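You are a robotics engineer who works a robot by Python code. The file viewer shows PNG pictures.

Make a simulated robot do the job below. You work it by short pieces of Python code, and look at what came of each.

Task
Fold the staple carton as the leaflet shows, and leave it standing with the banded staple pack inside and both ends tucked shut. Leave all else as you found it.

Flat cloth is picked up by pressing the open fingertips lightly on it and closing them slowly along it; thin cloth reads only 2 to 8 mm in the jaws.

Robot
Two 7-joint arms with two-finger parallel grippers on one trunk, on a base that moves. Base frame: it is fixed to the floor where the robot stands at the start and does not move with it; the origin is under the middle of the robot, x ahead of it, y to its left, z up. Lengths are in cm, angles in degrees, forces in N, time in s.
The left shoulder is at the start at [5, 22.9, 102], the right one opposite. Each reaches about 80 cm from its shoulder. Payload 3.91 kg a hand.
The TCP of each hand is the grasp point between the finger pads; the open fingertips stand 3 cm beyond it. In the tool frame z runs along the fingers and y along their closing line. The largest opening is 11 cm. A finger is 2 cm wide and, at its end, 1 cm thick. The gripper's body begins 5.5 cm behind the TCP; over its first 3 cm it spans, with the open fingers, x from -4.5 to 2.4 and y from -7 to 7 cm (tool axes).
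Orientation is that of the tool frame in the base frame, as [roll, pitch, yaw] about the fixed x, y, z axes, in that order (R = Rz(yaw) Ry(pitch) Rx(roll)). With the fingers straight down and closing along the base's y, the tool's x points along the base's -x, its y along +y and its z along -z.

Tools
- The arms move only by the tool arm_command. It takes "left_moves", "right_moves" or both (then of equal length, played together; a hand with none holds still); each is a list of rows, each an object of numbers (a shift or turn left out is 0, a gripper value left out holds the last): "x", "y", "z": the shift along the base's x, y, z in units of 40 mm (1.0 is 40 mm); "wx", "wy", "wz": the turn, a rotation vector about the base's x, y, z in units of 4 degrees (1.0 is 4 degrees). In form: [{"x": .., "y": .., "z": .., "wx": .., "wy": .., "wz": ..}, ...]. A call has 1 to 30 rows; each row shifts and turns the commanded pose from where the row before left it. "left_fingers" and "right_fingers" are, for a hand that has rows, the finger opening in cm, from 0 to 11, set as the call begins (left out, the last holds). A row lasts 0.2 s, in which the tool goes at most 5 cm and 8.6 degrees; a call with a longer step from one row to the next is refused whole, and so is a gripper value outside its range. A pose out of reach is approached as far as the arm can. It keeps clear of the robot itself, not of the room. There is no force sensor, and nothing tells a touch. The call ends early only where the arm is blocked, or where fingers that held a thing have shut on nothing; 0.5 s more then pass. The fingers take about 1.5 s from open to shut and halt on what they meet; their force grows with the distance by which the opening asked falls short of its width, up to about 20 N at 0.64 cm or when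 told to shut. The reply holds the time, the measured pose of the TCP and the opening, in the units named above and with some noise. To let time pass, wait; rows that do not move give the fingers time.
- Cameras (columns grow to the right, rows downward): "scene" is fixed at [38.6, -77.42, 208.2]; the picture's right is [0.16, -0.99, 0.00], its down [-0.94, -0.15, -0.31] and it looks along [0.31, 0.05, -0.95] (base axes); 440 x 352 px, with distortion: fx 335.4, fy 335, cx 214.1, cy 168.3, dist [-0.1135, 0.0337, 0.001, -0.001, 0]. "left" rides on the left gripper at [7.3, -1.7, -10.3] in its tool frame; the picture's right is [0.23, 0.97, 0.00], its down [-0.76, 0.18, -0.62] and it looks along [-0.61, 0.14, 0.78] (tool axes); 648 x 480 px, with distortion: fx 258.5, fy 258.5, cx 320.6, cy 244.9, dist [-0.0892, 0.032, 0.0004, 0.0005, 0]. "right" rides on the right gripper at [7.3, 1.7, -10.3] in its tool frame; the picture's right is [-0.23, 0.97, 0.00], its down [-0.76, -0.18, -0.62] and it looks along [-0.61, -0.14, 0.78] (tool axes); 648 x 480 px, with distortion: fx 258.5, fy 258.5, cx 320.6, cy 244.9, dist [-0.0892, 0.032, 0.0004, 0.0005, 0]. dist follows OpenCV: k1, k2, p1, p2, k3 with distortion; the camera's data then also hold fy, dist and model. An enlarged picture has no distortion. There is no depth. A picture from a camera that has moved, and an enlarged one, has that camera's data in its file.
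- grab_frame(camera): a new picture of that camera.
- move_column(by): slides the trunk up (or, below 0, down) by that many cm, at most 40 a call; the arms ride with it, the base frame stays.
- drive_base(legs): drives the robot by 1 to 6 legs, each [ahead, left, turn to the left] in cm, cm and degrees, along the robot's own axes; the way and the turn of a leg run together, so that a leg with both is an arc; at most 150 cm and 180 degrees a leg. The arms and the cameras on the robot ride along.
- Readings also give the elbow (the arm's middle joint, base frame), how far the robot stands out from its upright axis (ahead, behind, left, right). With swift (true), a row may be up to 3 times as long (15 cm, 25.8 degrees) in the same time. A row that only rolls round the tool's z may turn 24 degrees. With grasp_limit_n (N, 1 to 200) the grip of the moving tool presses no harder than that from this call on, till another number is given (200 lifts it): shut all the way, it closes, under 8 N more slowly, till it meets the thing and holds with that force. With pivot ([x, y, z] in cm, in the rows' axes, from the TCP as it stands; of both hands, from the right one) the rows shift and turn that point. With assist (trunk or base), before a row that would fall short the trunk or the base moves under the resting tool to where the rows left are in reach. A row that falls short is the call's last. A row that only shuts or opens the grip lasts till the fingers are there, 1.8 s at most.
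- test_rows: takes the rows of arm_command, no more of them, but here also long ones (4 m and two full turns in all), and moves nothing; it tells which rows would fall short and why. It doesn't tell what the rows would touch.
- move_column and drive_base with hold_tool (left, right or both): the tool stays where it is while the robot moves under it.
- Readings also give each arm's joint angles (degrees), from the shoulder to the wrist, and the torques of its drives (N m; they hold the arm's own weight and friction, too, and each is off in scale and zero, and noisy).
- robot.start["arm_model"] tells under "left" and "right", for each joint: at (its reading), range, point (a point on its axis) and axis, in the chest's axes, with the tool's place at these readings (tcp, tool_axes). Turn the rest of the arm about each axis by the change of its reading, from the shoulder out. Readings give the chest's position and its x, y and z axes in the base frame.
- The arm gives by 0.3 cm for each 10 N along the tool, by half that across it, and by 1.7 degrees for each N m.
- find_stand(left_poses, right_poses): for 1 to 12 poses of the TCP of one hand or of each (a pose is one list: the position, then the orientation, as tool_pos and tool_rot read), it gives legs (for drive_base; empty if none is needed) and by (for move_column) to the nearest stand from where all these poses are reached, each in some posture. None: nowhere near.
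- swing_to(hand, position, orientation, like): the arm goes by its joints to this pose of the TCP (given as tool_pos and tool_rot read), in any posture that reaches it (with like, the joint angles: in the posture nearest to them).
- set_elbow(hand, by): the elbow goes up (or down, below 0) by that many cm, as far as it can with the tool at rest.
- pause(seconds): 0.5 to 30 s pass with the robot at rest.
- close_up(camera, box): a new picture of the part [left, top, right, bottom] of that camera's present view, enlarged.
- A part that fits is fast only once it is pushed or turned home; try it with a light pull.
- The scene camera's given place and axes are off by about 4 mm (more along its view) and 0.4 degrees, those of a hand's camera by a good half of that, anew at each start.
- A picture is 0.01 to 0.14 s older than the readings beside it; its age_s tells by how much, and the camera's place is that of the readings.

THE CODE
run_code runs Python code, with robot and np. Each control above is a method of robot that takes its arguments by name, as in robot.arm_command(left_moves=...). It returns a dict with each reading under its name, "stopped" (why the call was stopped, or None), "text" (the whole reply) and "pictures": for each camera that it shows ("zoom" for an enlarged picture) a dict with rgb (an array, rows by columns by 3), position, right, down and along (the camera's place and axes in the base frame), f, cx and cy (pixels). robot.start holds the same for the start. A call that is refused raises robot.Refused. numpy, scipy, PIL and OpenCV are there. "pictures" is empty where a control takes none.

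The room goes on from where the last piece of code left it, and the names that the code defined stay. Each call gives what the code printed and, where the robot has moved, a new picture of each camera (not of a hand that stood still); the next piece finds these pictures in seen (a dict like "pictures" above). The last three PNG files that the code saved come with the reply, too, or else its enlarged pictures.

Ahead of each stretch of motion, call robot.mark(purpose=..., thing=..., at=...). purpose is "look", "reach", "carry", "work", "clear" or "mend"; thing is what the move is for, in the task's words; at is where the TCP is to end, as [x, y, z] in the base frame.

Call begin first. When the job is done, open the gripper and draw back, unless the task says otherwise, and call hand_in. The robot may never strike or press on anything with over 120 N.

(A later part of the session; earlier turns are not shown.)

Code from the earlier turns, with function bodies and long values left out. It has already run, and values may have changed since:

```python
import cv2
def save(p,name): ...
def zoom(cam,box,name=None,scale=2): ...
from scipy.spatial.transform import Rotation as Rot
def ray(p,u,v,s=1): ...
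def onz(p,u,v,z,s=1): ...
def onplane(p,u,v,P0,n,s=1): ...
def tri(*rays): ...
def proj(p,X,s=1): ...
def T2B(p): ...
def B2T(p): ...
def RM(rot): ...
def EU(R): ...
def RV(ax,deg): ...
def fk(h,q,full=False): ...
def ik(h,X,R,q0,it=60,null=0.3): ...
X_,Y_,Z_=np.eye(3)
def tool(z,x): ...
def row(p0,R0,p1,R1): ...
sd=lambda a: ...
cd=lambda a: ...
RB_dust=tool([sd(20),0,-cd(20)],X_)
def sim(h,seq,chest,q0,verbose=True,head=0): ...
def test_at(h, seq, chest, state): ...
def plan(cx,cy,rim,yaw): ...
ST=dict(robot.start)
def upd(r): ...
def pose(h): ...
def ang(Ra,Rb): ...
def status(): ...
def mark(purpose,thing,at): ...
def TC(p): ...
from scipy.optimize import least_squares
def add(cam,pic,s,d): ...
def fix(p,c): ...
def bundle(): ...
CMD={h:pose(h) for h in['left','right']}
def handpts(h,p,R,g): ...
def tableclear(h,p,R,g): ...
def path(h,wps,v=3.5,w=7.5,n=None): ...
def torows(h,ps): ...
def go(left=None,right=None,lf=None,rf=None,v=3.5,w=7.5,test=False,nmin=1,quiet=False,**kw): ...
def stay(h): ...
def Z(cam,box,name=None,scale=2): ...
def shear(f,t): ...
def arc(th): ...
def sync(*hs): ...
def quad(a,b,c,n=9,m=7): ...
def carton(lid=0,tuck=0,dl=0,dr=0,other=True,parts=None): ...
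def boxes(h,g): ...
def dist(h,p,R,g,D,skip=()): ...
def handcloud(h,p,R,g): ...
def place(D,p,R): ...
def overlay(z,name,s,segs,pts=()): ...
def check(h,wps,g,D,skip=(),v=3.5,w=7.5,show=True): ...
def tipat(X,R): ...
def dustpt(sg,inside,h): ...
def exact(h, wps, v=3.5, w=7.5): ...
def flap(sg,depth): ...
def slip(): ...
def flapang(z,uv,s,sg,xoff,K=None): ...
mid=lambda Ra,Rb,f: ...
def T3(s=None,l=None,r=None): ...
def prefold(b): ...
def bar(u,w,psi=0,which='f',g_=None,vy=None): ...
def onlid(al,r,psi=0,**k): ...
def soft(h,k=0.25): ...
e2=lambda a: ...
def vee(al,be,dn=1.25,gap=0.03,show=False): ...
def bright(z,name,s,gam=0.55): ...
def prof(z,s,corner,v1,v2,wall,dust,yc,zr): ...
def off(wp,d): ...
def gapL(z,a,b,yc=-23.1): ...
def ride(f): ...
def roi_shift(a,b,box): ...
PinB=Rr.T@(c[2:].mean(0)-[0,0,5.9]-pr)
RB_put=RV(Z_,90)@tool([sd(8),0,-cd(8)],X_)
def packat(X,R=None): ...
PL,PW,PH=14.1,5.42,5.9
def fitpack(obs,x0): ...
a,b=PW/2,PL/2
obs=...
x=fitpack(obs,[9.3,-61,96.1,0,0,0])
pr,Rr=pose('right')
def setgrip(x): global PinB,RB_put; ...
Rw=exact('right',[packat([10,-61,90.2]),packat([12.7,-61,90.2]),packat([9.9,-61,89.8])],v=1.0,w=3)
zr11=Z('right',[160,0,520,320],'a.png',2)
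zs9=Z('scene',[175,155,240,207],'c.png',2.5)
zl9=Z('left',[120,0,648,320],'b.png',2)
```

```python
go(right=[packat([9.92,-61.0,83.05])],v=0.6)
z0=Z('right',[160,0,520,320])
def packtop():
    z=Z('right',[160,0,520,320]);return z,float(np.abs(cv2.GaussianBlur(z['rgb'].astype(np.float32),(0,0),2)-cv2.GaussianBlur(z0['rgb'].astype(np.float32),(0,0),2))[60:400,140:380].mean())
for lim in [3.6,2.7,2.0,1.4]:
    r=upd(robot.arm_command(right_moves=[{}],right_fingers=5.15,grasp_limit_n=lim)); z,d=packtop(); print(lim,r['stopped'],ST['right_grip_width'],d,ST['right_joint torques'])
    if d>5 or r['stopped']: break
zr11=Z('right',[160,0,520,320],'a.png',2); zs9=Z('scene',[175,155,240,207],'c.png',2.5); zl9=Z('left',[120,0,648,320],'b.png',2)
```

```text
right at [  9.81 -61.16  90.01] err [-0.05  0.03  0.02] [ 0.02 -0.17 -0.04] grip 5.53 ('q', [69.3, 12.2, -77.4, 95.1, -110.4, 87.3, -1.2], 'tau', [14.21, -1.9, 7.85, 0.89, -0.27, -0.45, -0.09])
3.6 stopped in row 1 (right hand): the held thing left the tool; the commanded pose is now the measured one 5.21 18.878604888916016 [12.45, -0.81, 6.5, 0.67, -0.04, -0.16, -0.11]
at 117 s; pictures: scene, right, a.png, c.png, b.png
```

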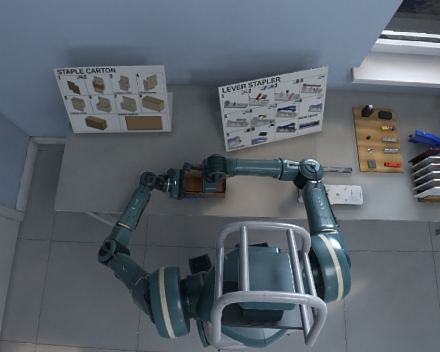

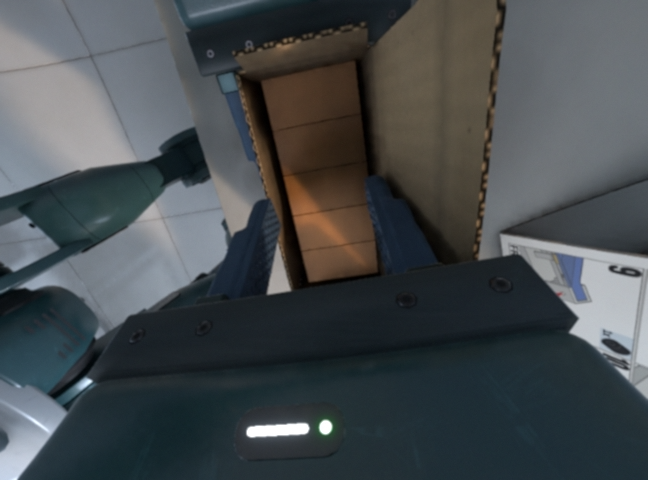

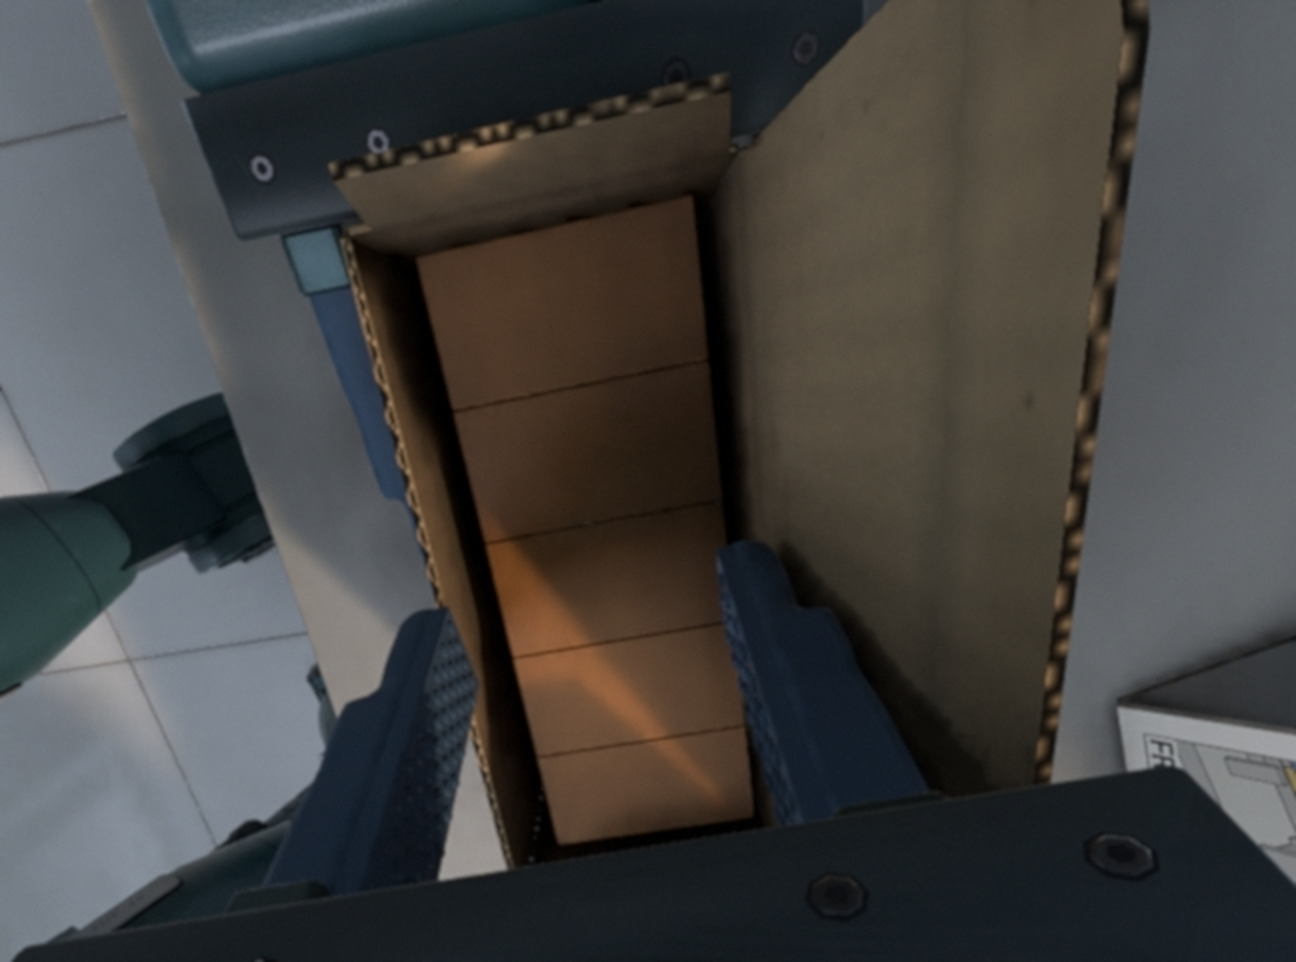

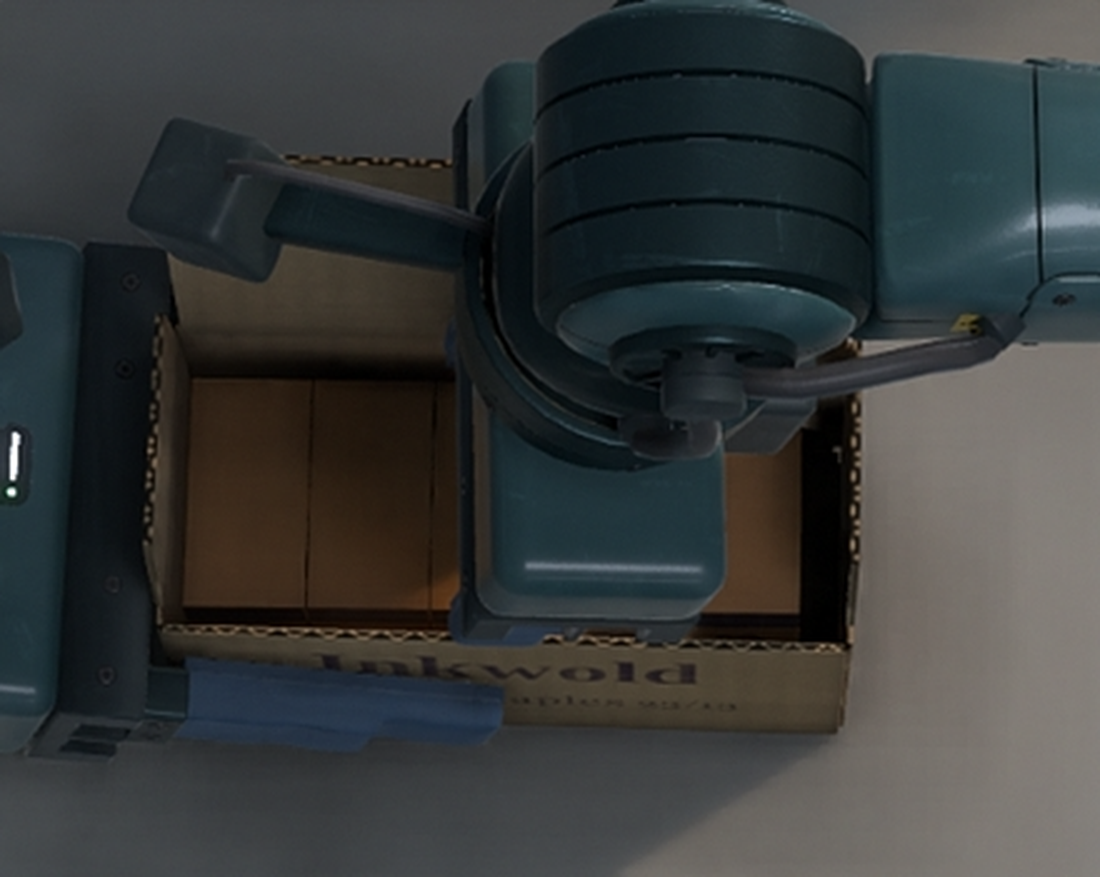

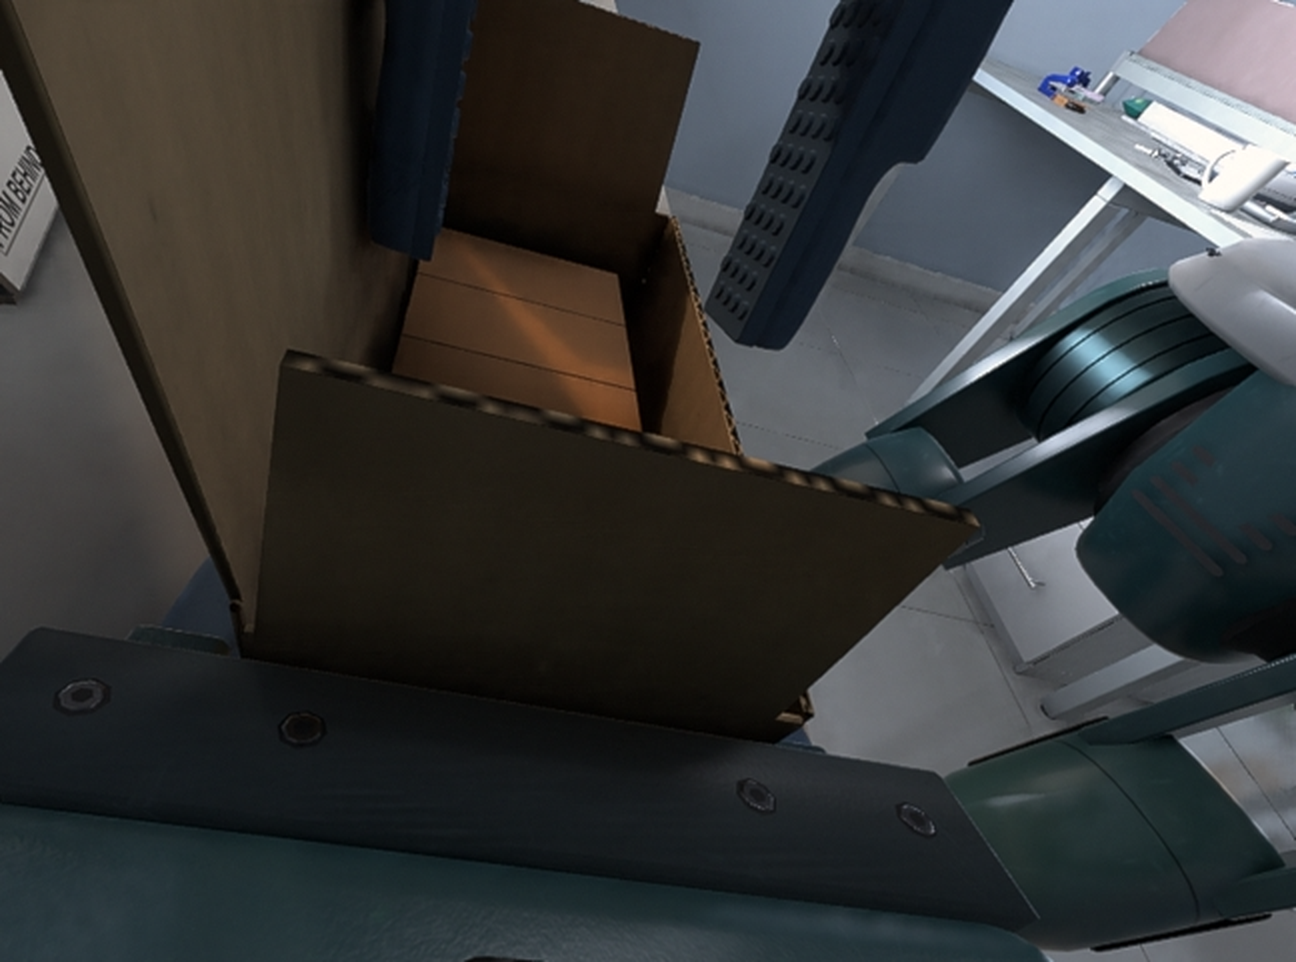

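```python
CMD['right']=pose('right')
obs=[(zr11,2,[-a,b,0],(416,258),1),(zr11,2,[a,b,0],(692,195),1),(zr11,2,[-a,b*.6,0],(453,411),1),(zr11,2,[a,b*.6,0],(708,360),1),(zr11,2,[-a,b*.2,0],(485,544),1),(zr11,2,[-a,-b,0],(556,844),1),(zr11,2,[a,-b,0],(752,817),1),
(zs9,2.5,[-a,b,0],(183,606),1),(zs9,2.5,[a,b,0],(190,377),1),(zs9,2.5,[-a,-b,0],(799,614),1),(zl9,2,[-a,-b,0],(618,274),1)]
x=fitpack(obs,[10,-61,84,0,0,0])
print(tri(ray(zs9,849,647,2.5),ray(zl9,673,216,2)),tri(ray(zs9,161,629,2.5),ray(zl9,810,708,2),ray(zr11,345,232,2)))
K0=np.array([13.55,-61.05,85.75]); g=1.6; hw=1.8
p,R=CMD['right']
Rw=[(p+[-0.8,-0.5,2.6],R,0.3),(dustpt(-1,-hw-1.2,5.2)[0]+[-0.6,0,0],mid(R,RB_dust,0.8)),dustpt(-1,-hw-0.6,2.4)]
D=place(carton(lid=-8,other=False),K0,np.eye(3))
check('right',Rw,g,D); check('right',Rw,5.2,D)
go(right=Rw+flap(-1,0.6)+[dustpt(1,-hw-0.6,4.3),dustpt(1,-hw-0.6,2.4)]+flap(1,0.6),test=True)
```

```text
[ 10.35 -60.61  84.37   0.6    2.31   0.82] [-0.01 -0.05  0.05 -0.    0.03  0.05  0.05  0.03  0.04  0.05  0.1   0.08  0.05 -0.   -0.14  0.05 -0.06  0.09  0.04  0.12  0.04  0.03]
(array([  6.73, -68.75,  85.84]), [0.04, 0.04]) (array([  6.75, -53.39,  85.98]), [0.05, 0.12, 0.11])
[1.48, 2.39, 3.06, 3.15, 3.11, 3.02, 2.2, 1.4, 1.24, 1.44, 1.42, 1.58, 2.0, 1.6, 0.83, 0.6] (0.6, 'tip-', 'dustR') other hand (5.46, 'tip-', 'lefttip+')
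[0.53, 0.94, 1.31, 1.38, 1.34, 1.43, 1.4, 1.17, 1.46, 2.06, 1.84, 1.61, 1.69, 1.07, 0.09, 0.2] (0.09, 'tip-', 'dustR') other hand (5.35, 'tip-', 'lefttip+')
right 25 rows; table clearance [ 9.9 10.9 11.6 11.7 11.9 12.  12.1 12.3 12.4 12.6 12.7 12.9 13.1 12.1 11.1  9.9  8.5  7.6  8.6  9.7 10.8 11.9 10.2  8.7  7.3]
every row is in reach
at 117 s; pictures: scene
```

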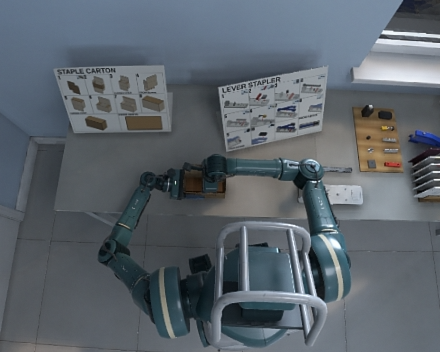

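```python
K0=np.array([13.6,-61.05,85.8])
Rw=[(p+[-0.8,-0.5,2.6],R,0.3),(dustpt(-1,-hw-1.2,5.2)[0]+[-0.6,0,0],mid(R,RB_dust,0.8)),dustpt(-1,-hw-0.6,2.4)]
Lw=[(CMD['left'][0]+[0,0.05,0],None,0.02),(CMD['left'][0]+[0.1,3.3,0.3],None)]
mark('reach','top dust flaps',Rw[-1][0])
go(left=Lw,right=Rw,lf=8.6,rf=g,grasp_limit_n=200); status()
zr11=Z('right',[60,100,400,320],'a.png',2); zs10=Z('scene',[175,155,240,207],'c.png',2.5); zl9=Z('left',[120,0,560,320],'b.png',2)
```

```text
left at [ 10.01 -54.4   82.39] err [-0.09  0.1   0.09] [0.39 0.45 0.06] grip 8.57 ('q', [39.4, 38.3, -57.4, 71.4, -47.2, 73.9, -100.6], 'tau', [12.19, 2.62, 4.73, 5.46, 0.95, 0.38, 0.06])
right at [  8.86 -71.15  91.28] err [-0.11 -0.05 -0.08] [-0.   0.2 -0. ] grip 1.58 ('q', [73.5, 22.5, -85.4, 118.1, -123.7, 101.1, 104.6], 'tau', [11.16, -0.03, 6.36, 0.42, -0.33, 0.11, -0.16])
t 120.3 stopped None chest [-30.23 -75.77 115.  ] [ 0.01  0.   13.24]
left [ 10.01 -54.4   82.39] z [-0.   -0.96 -0.27] x [ 0.01 -0.27  0.96] grip 8.57 q [39.4, 38.3, -57.4, 71.4, -47.2, 73.9, -100.6] tau [12.19, 2.62, 4.73, 5.46, 0.95, 0.38, 0.06]
right [  8.86 -71.15  91.28] z [ 0.34 -0.   -0.94] x [0.94 0.   0.34] grip 1.58 q [73.5, 22.5, -85.4, 118.1, -123.7, 101.1, 104.6] tau [11.16, -0.03, 6.36, 0.42, -0.33, 0.11, -0.16]
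at 120 s; pictures: scene, right, left, a.png, c.png, b.png
```

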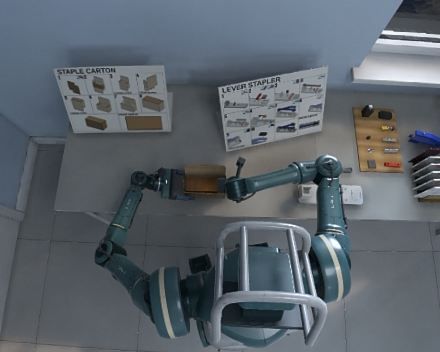

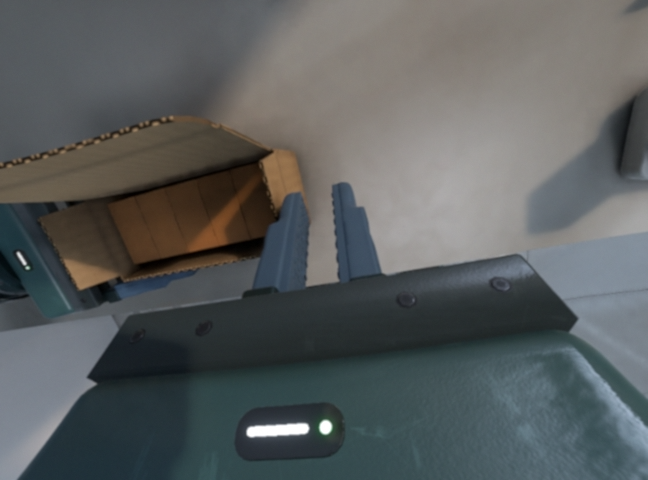

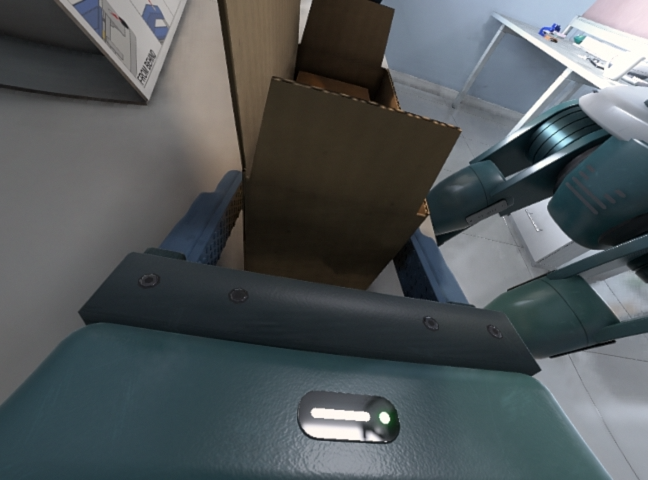

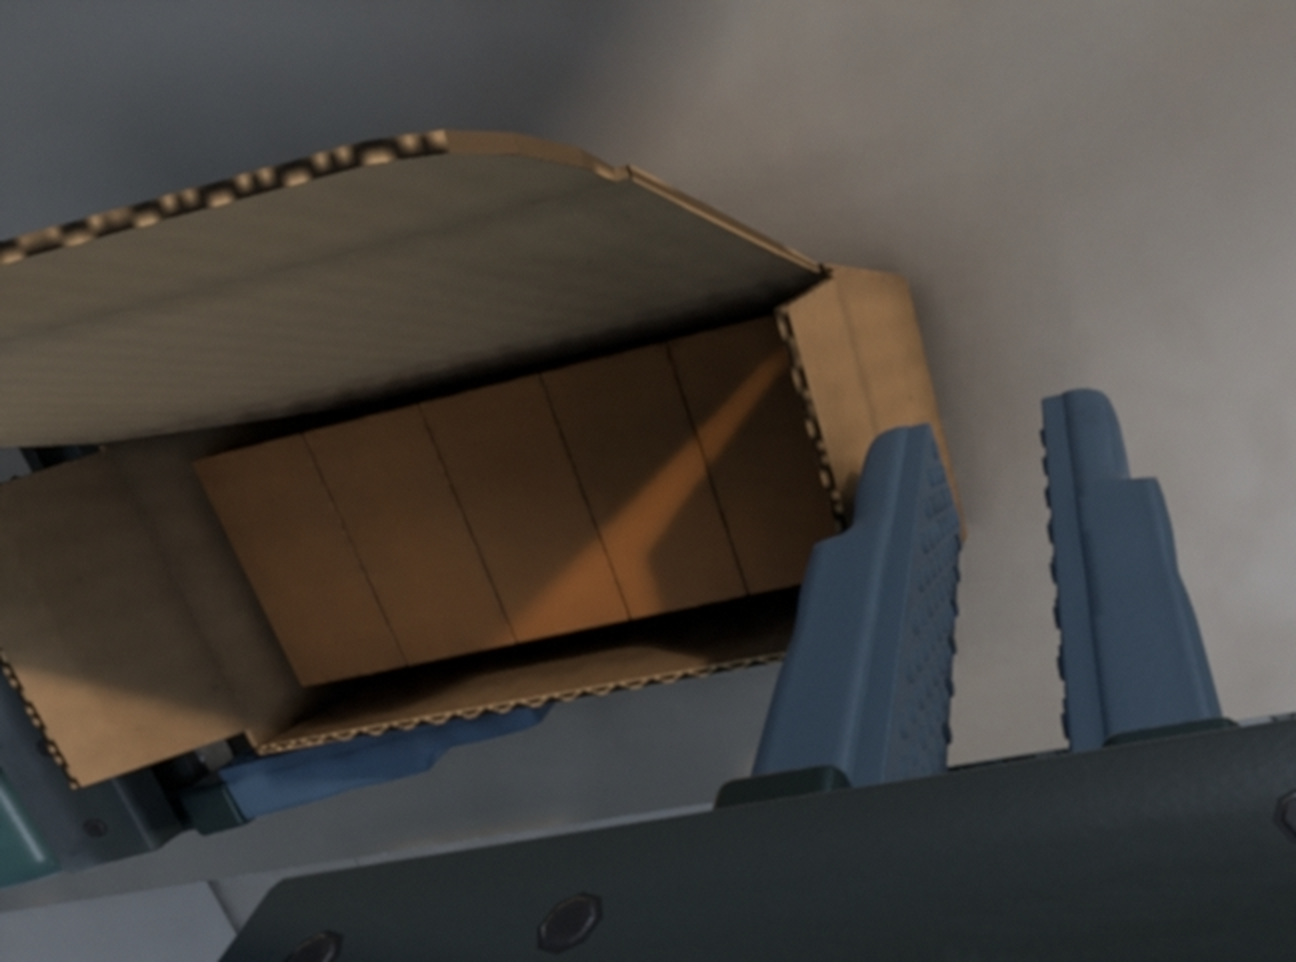

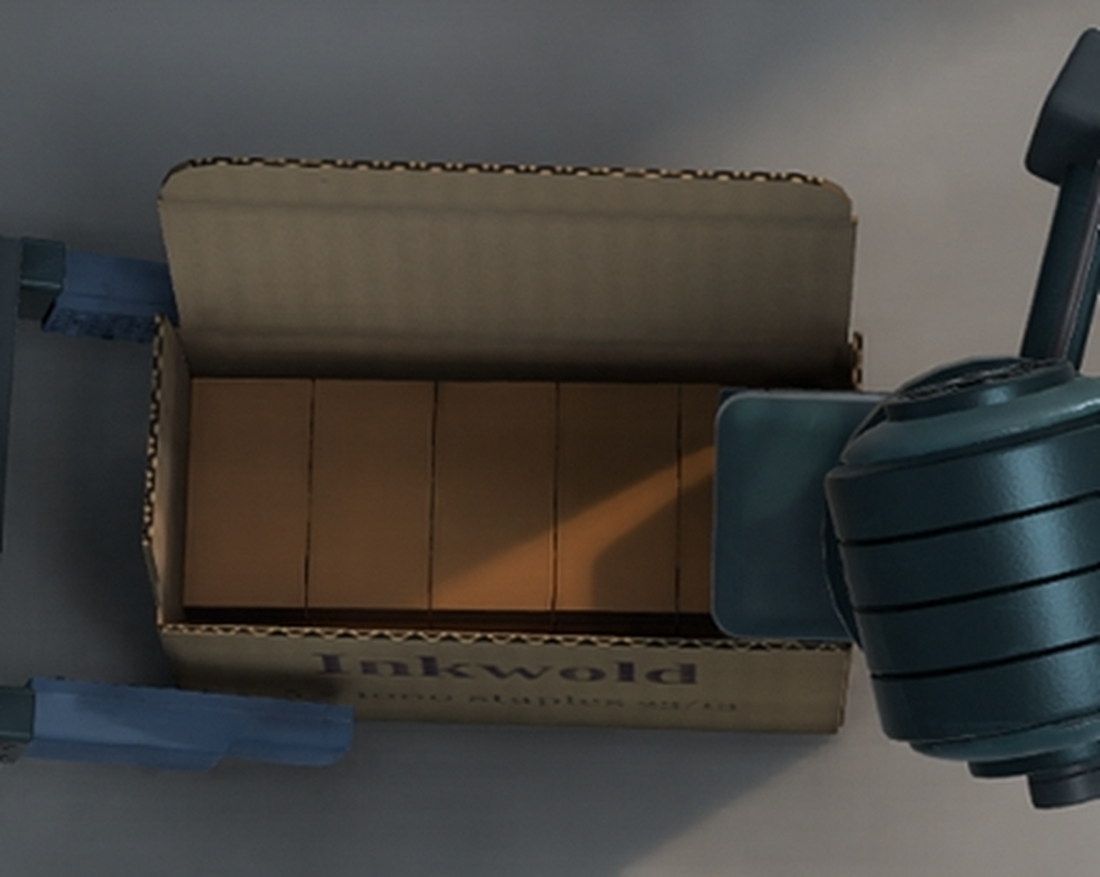

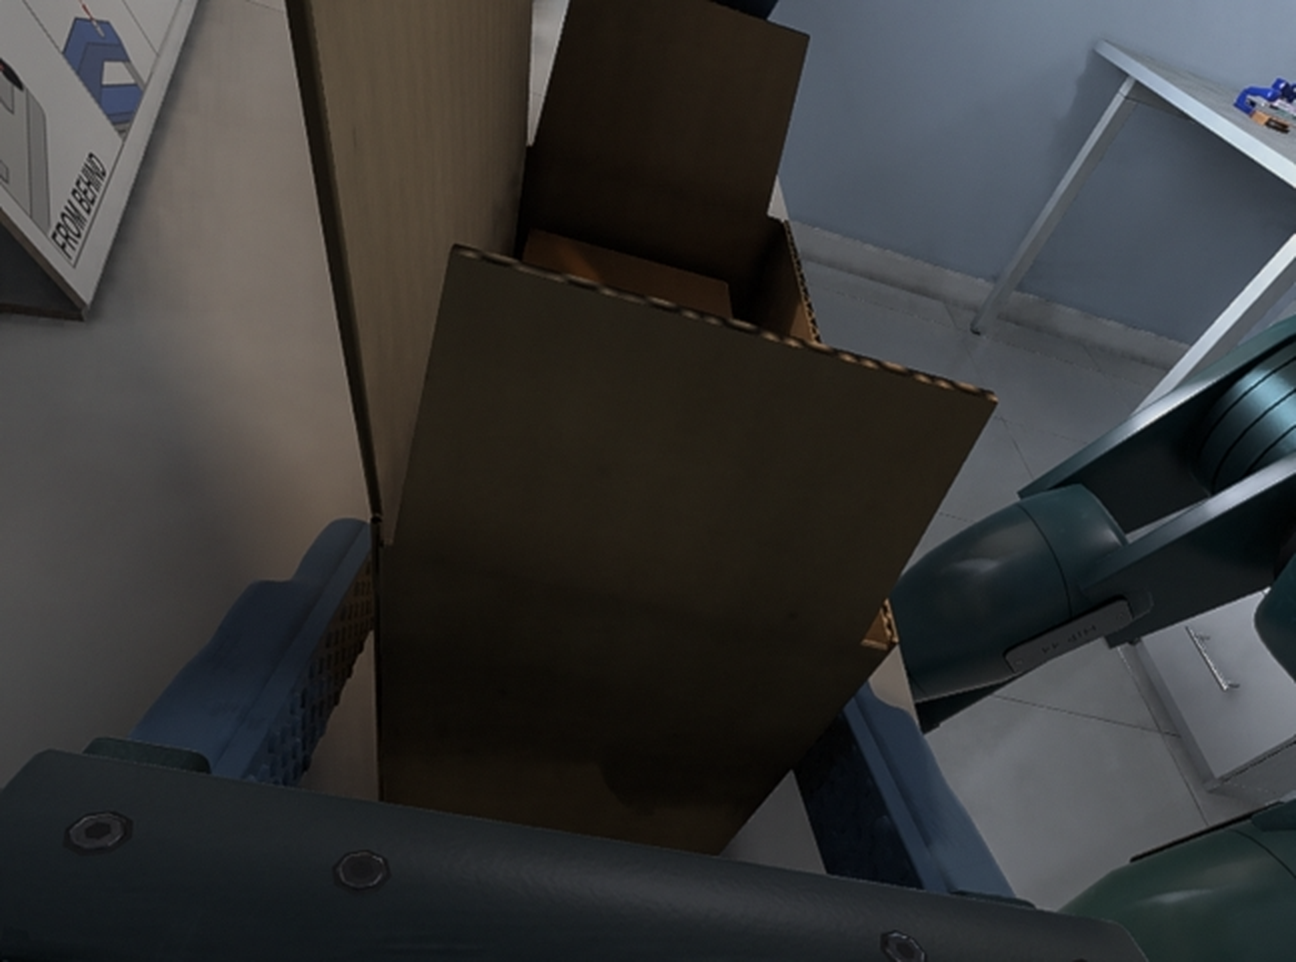

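```python
def T3(s=None,l=None,r=None):
    R=[]
    if s: R.append(ray(zs10,*s,2.5))
    if l: R.append(ray(zl9,*l,2))
    if r: R.append(ray(zr11,*r,2))
    return tri(*R)
print('nearL',T3((162,629),(893,643),(256,750)))
print('nearR',T3((849,647),(783,220)))
print('dustL far',T3((159,315),(458,246)),'near',T3((147,543),(995,398),(75,787)))
print('dustR far',T3((858,333),None,(781,309)))
print('hingeR',T3(None,(529,140),(823,268)),'hingeL',T3((176,322),(377,520),(100,447)))
print('creaseR',T3((855,217),None,(627,172)),'tuck end',T3((820,181),None,(444,140)))
print('pack',T3((183,606),None,(301,686)),T3((190,377),None,(194,462)),T3((677,612),None,(747,594)),T3((680,385),None,(668,343)))
print('bottom far R',onz(zr11,905,279,78.2,2),onz(zr11,962,537,78.2,2))
```

```text
nearL (array([  6.66, -53.39,  85.97]), [0.06, 0.07, 0.1])
nearR (array([  6.72, -68.75,  85.87]), [0.04, 0.04])
dustL far (array([ 12.94, -53.28,  89.25]), [0.07, 0.07]) near (array([  7.69, -53.29,  89.33]), [0.1, 0.08, 0.12])
dustR far (array([ 12.84, -68.74,  89.82]), [0.04, 0.04])
hingeR (array([ 13.49, -68.53,  85.93]), [0.01, 0.01]) hingeL (array([ 13.6 , -53.36,  86.08]), [0.22, 0.04, 0.21])
creaseR (array([ 14.36, -68.55,  93.09]), [0.12, 0.12]) tuck end (array([ 14.62, -67.73,  94.67]), [0.11, 0.11])
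pack (array([  7.52, -53.77,  84.72]), [0.03, 0.03]) (array([ 12.87, -53.63,  84.58]), [0.11, 0.11]) (array([  7.7 , -64.9 ,  84.88]), [0.0, 0.0]) (array([ 12.98, -64.85,  84.86]), [0.07, 0.07])
bottom far R [ 13.41 -68.61  78.2 ] [  6.53 -68.52  78.2 ]
at 120 s; pictures: none, as the robot has not moved
```

```python
K0=np.array([13.62,-61.05,85.85])
mark('reach','staple carton',[10.15,-54.5,82.3])
go(left=[([10.17,-54.5,82.3],None)],lf=0)
soft('right')
Rw=exact('right',flap(-1,0.75),v=1.1)
mark('work','top dust flaps',Rw[-1][0])
go(right=Rw,v=1.1); status()
zr9=Z('right',[100,100,450,320],'a.png',2); zl8=Z('left',[220,0,480,200],'b.png',2)
Rw=exact('right',[dustpt(-1,hw+1.6,1.0),dustpt(-1,hw+3,2.6),dustpt(1,hw+1.5,4.2),dustpt(1,-hw-0.3,4.3),dustpt(1,-hw-0.6,3.7),dustpt(1,-hw-0.5,2.4)],v=2.8)
print(check('right',Rw,g,place(carton(lid=-8,parts=['lid','tuck','hingewall','tuckwall','sideL','sideR','dustL']),K0,np.eye(3)),v=2.8))
```

```text
left at [ 10.05 -54.42  82.4 ] err [-0.12  0.08  0.1 ] [ 0.49  0.43 -0.14] grip 7.19 ('q', [39.6, 38.1, -57.4, 71.0, -47.2, 74.2, -100.7], 'tau', [10.95, 2.32, 4.24, 4.26, 0.6, 0.2, -0.04])
right at [  8.96 -65.48  88.56] err [-0.03 -0.08  0.3 ] [-0.09 -0.1   0.07] grip 1.65 ('q', [71.5, 12.1, -88.0, 106.4, -127.3, 98.7, 104.5], 'tau', [8.96, -2.07, 4.6, -0.22, 0.05, -0.49, -0.04])
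t 123.5 stopped None chest [-30.31 -75.83 114.96] [ 0.02 -0.04 13.24]
left [ 10.05 -54.42  82.39] z [-0.   -0.96 -0.27] x [ 0.01 -0.27  0.96] grip 7.19 q [39.6, 38.0, -57.4, 70.9, -47.2, 74.3, -100.8] tau [10.75, 2.18, 3.83, 4.4, 0.56, 0.38, 0.0]
right [  8.96 -65.48  88.56] z [ 0.34 -0.   -0.94] x [0.94 0.   0.34] grip 1.65 q [71.5, 12.1, -88.0, 106.4, -127.3, 98.7, 104.5] tau [8.96, -2.07, 4.6, -0.22, 0.05, -0.49, -0.04]
[1.89, 3.09, 3.17, 3.24, 1.74, 0.94, 1.01, 0.72, 0.5] (0.5, 'tip+', 'dustL') other hand (0.97, 'fing-', 'leftcam')
(0.5, 0.97)
at 123 s; pictures: scene, right, left, a.png, b.png
```

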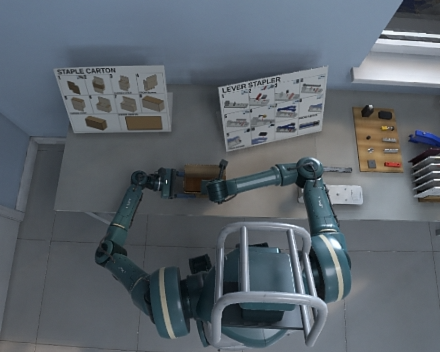

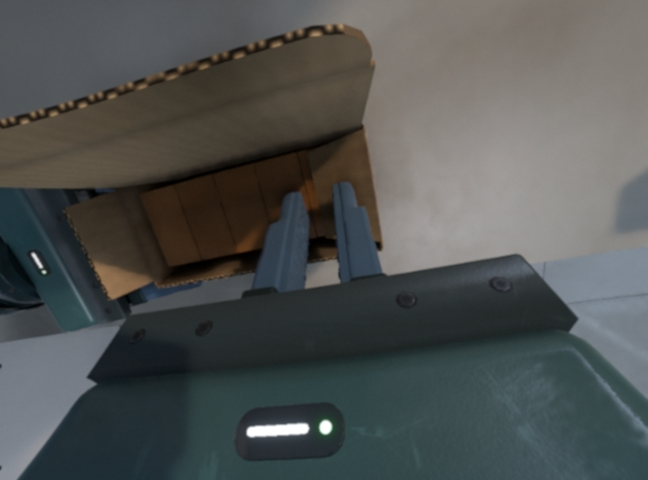

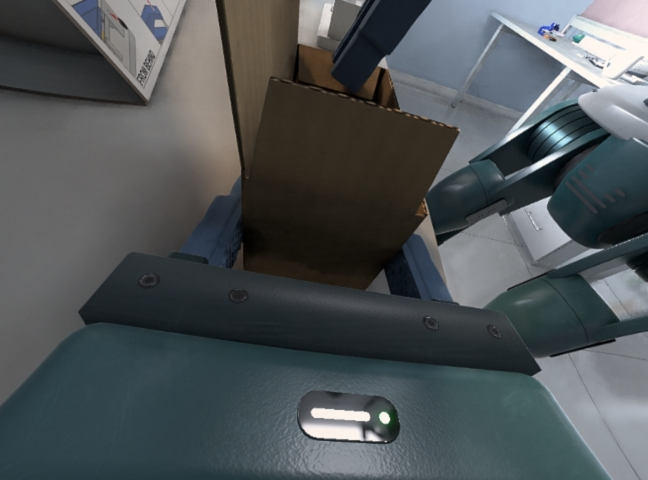

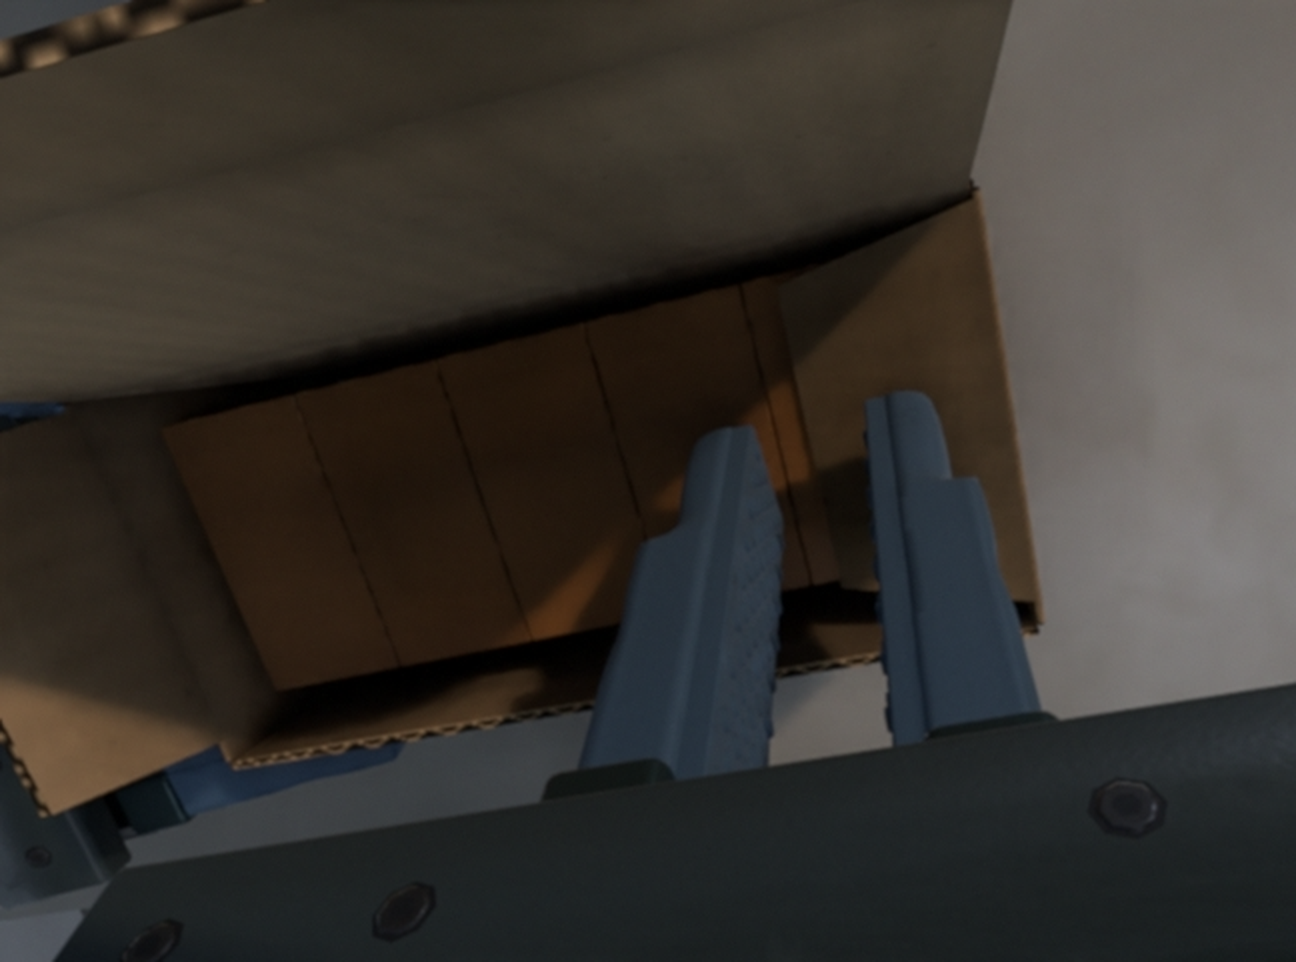

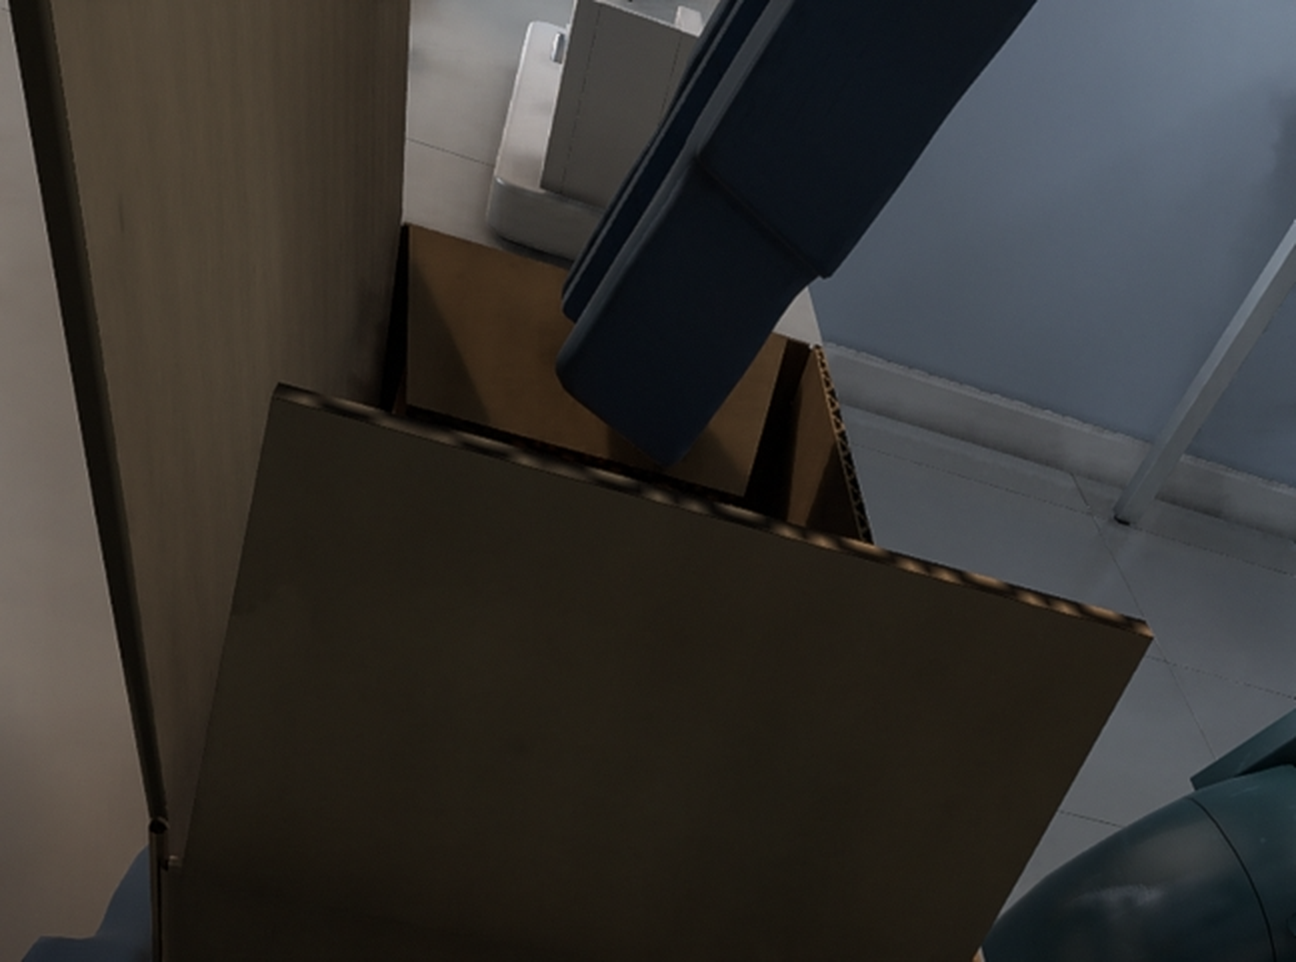

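```python
print(tri(ray(zr9,779,281,2),ray(zl8,405,405,2)),tri(ray(zr9,840,586,2),ray(zl8,745,498,2)))
print('hinge',tri(ray(zr9,976,195,2),ray(zl8,409,225,2)),tri(ray(zr9,1036,602,2),ray(zl8,785,338,2)))
print('pack',tri(ray(zr9,739,285,2),ray(zr11,668,343,2),ray(zs10,680,385,2.5)),tri(ray(zr9,810,587,2),ray(zr11,747,594,2),ray(zs10,677,612,2.5)),tri(ray(zs9,799,614,2.5),ray(zl9,728,283,2)))
z=Z('left',[285,50,385,115]); bright(z,'a.png',2,0.45)
```

```text
(array([ 13.03, -65.32,  84.62]), [0.12, 0.12]) (array([  7.73, -65.22,  84.68]), [0.09, 0.09])
hinge (array([ 13.52, -68.55,  85.83]), [0.11, 0.11]) (array([  7.24, -68.53,  85.86]), [0.03, 0.03])
pack (array([ 13.08, -64.76,  84.69]), [0.17, 0.16, 0.06]) (array([  7.77, -64.8 ,  84.66]), [0.17, 0.12, 0.1]) (array([  7.78, -67.64,  84.48]), [0.06, 0.06])
at 123 s; pictures: a.png
```

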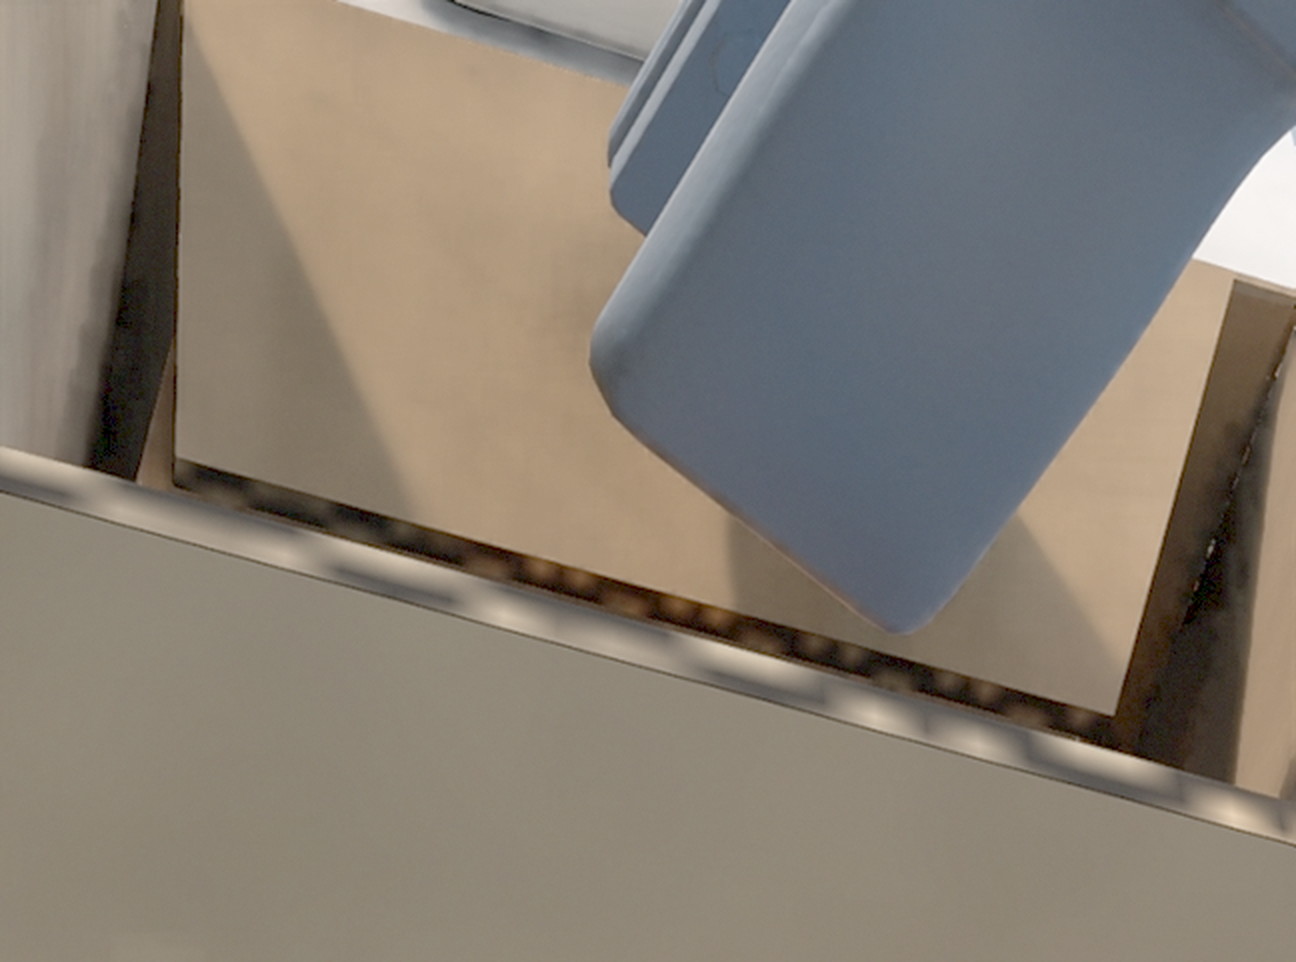

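```python
sh=lambda L:[off(w,[-0.5,0,0]) for w in L]
Rw=exact('right',[dustpt(-1,hw+1.6,1.0),dustpt(-1,hw+3,2.6)]+sh([dustpt(1,hw+1.5,4.2),dustpt(1,-hw-0.3,4.3),dustpt(1,-hw-0.6,3.7),dustpt(1,-hw-0.5,2.4)]),v=2.8)
Rw2=sh(flap(1,0.72))
if go(right=Rw+Rw2,test=True,v=2.8):
    mark('reach','top dust flaps',Rw[-1][0]); go(right=Rw,v=2.8)
    mark('work','top dust flaps',Rw2[-1][0])
    go(right=exact('right',Rw2+sh([dustpt(1,hw+1.5,-0.74),dustpt(1,hw+1.5,-0.72),dustpt(1,hw+1.7,1.2),dustpt(1,hw+3.6,2.6)]),v=1.1),v=1.1); status()
    zr11=Z('right',[100,60,620,320],'a.png',2); zs10=Z('scene',[175,155,240,207],'c.png',2.5); zl9=Z('left',[200,0,480,240],'b.png',2)
```

```text
right 12 rows; table clearance [ 9.  10.5 11.1 11.6 12.1 12.3 12.3 11.9 10.9  9.7  8.6  7.3]
every row is in reach
right at [  8.56 -51.19  91.36] err [ 0.07 -0.09 -0.05] [ 0.09 -0.1   0.13] grip 1.6 ('q', [76.3, -14.3, -86.0, 73.8, -124.6, 96.6, 98.7], 'tau', [12.04, -1.88, 6.17, 0.41, -0.38, 0.01, -0.08])
right at [  8.48 -58.99  91.51] err [-0.01 -0.19 -0.1 ] [ 0.19 -0.1   0.17] grip 1.6 ('q', [75.4, 0.0, -85.9, 94.3, -123.7, 100.2, 103.7], 'tau', [12.46, -1.86, 6.6, -0.14, -0.29, 0.14, -0.13])
t 129.0 stopped None chest [-30.28 -75.82 114.94] [ 0.01 -0.01 13.24]
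left [ 10.05 -54.43  82.39] z [-0.01 -0.96 -0.27] x [ 0.01 -0.27  0.96] grip 7.19 q [39.6, 38.1, -57.4, 71.0, -47.2, 74.3, -100.7] tau [10.77, 2.46, 3.8, 4.54, 0.38, 0.15, 0.08]
right [  8.48 -58.99  91.51] z [ 0.34  0.   -0.94] x [0.94 0.   0.34] grip 1.6 q [75.4, 0.0, -85.9, 94.3, -123.7, 100.2, 103.7] tau [12.46, -1.86, 6.6, -0.14, -0.29, 0.14, -0.13]
at 129 s; pictures: scene, right, a.png, c.png, b.png
```

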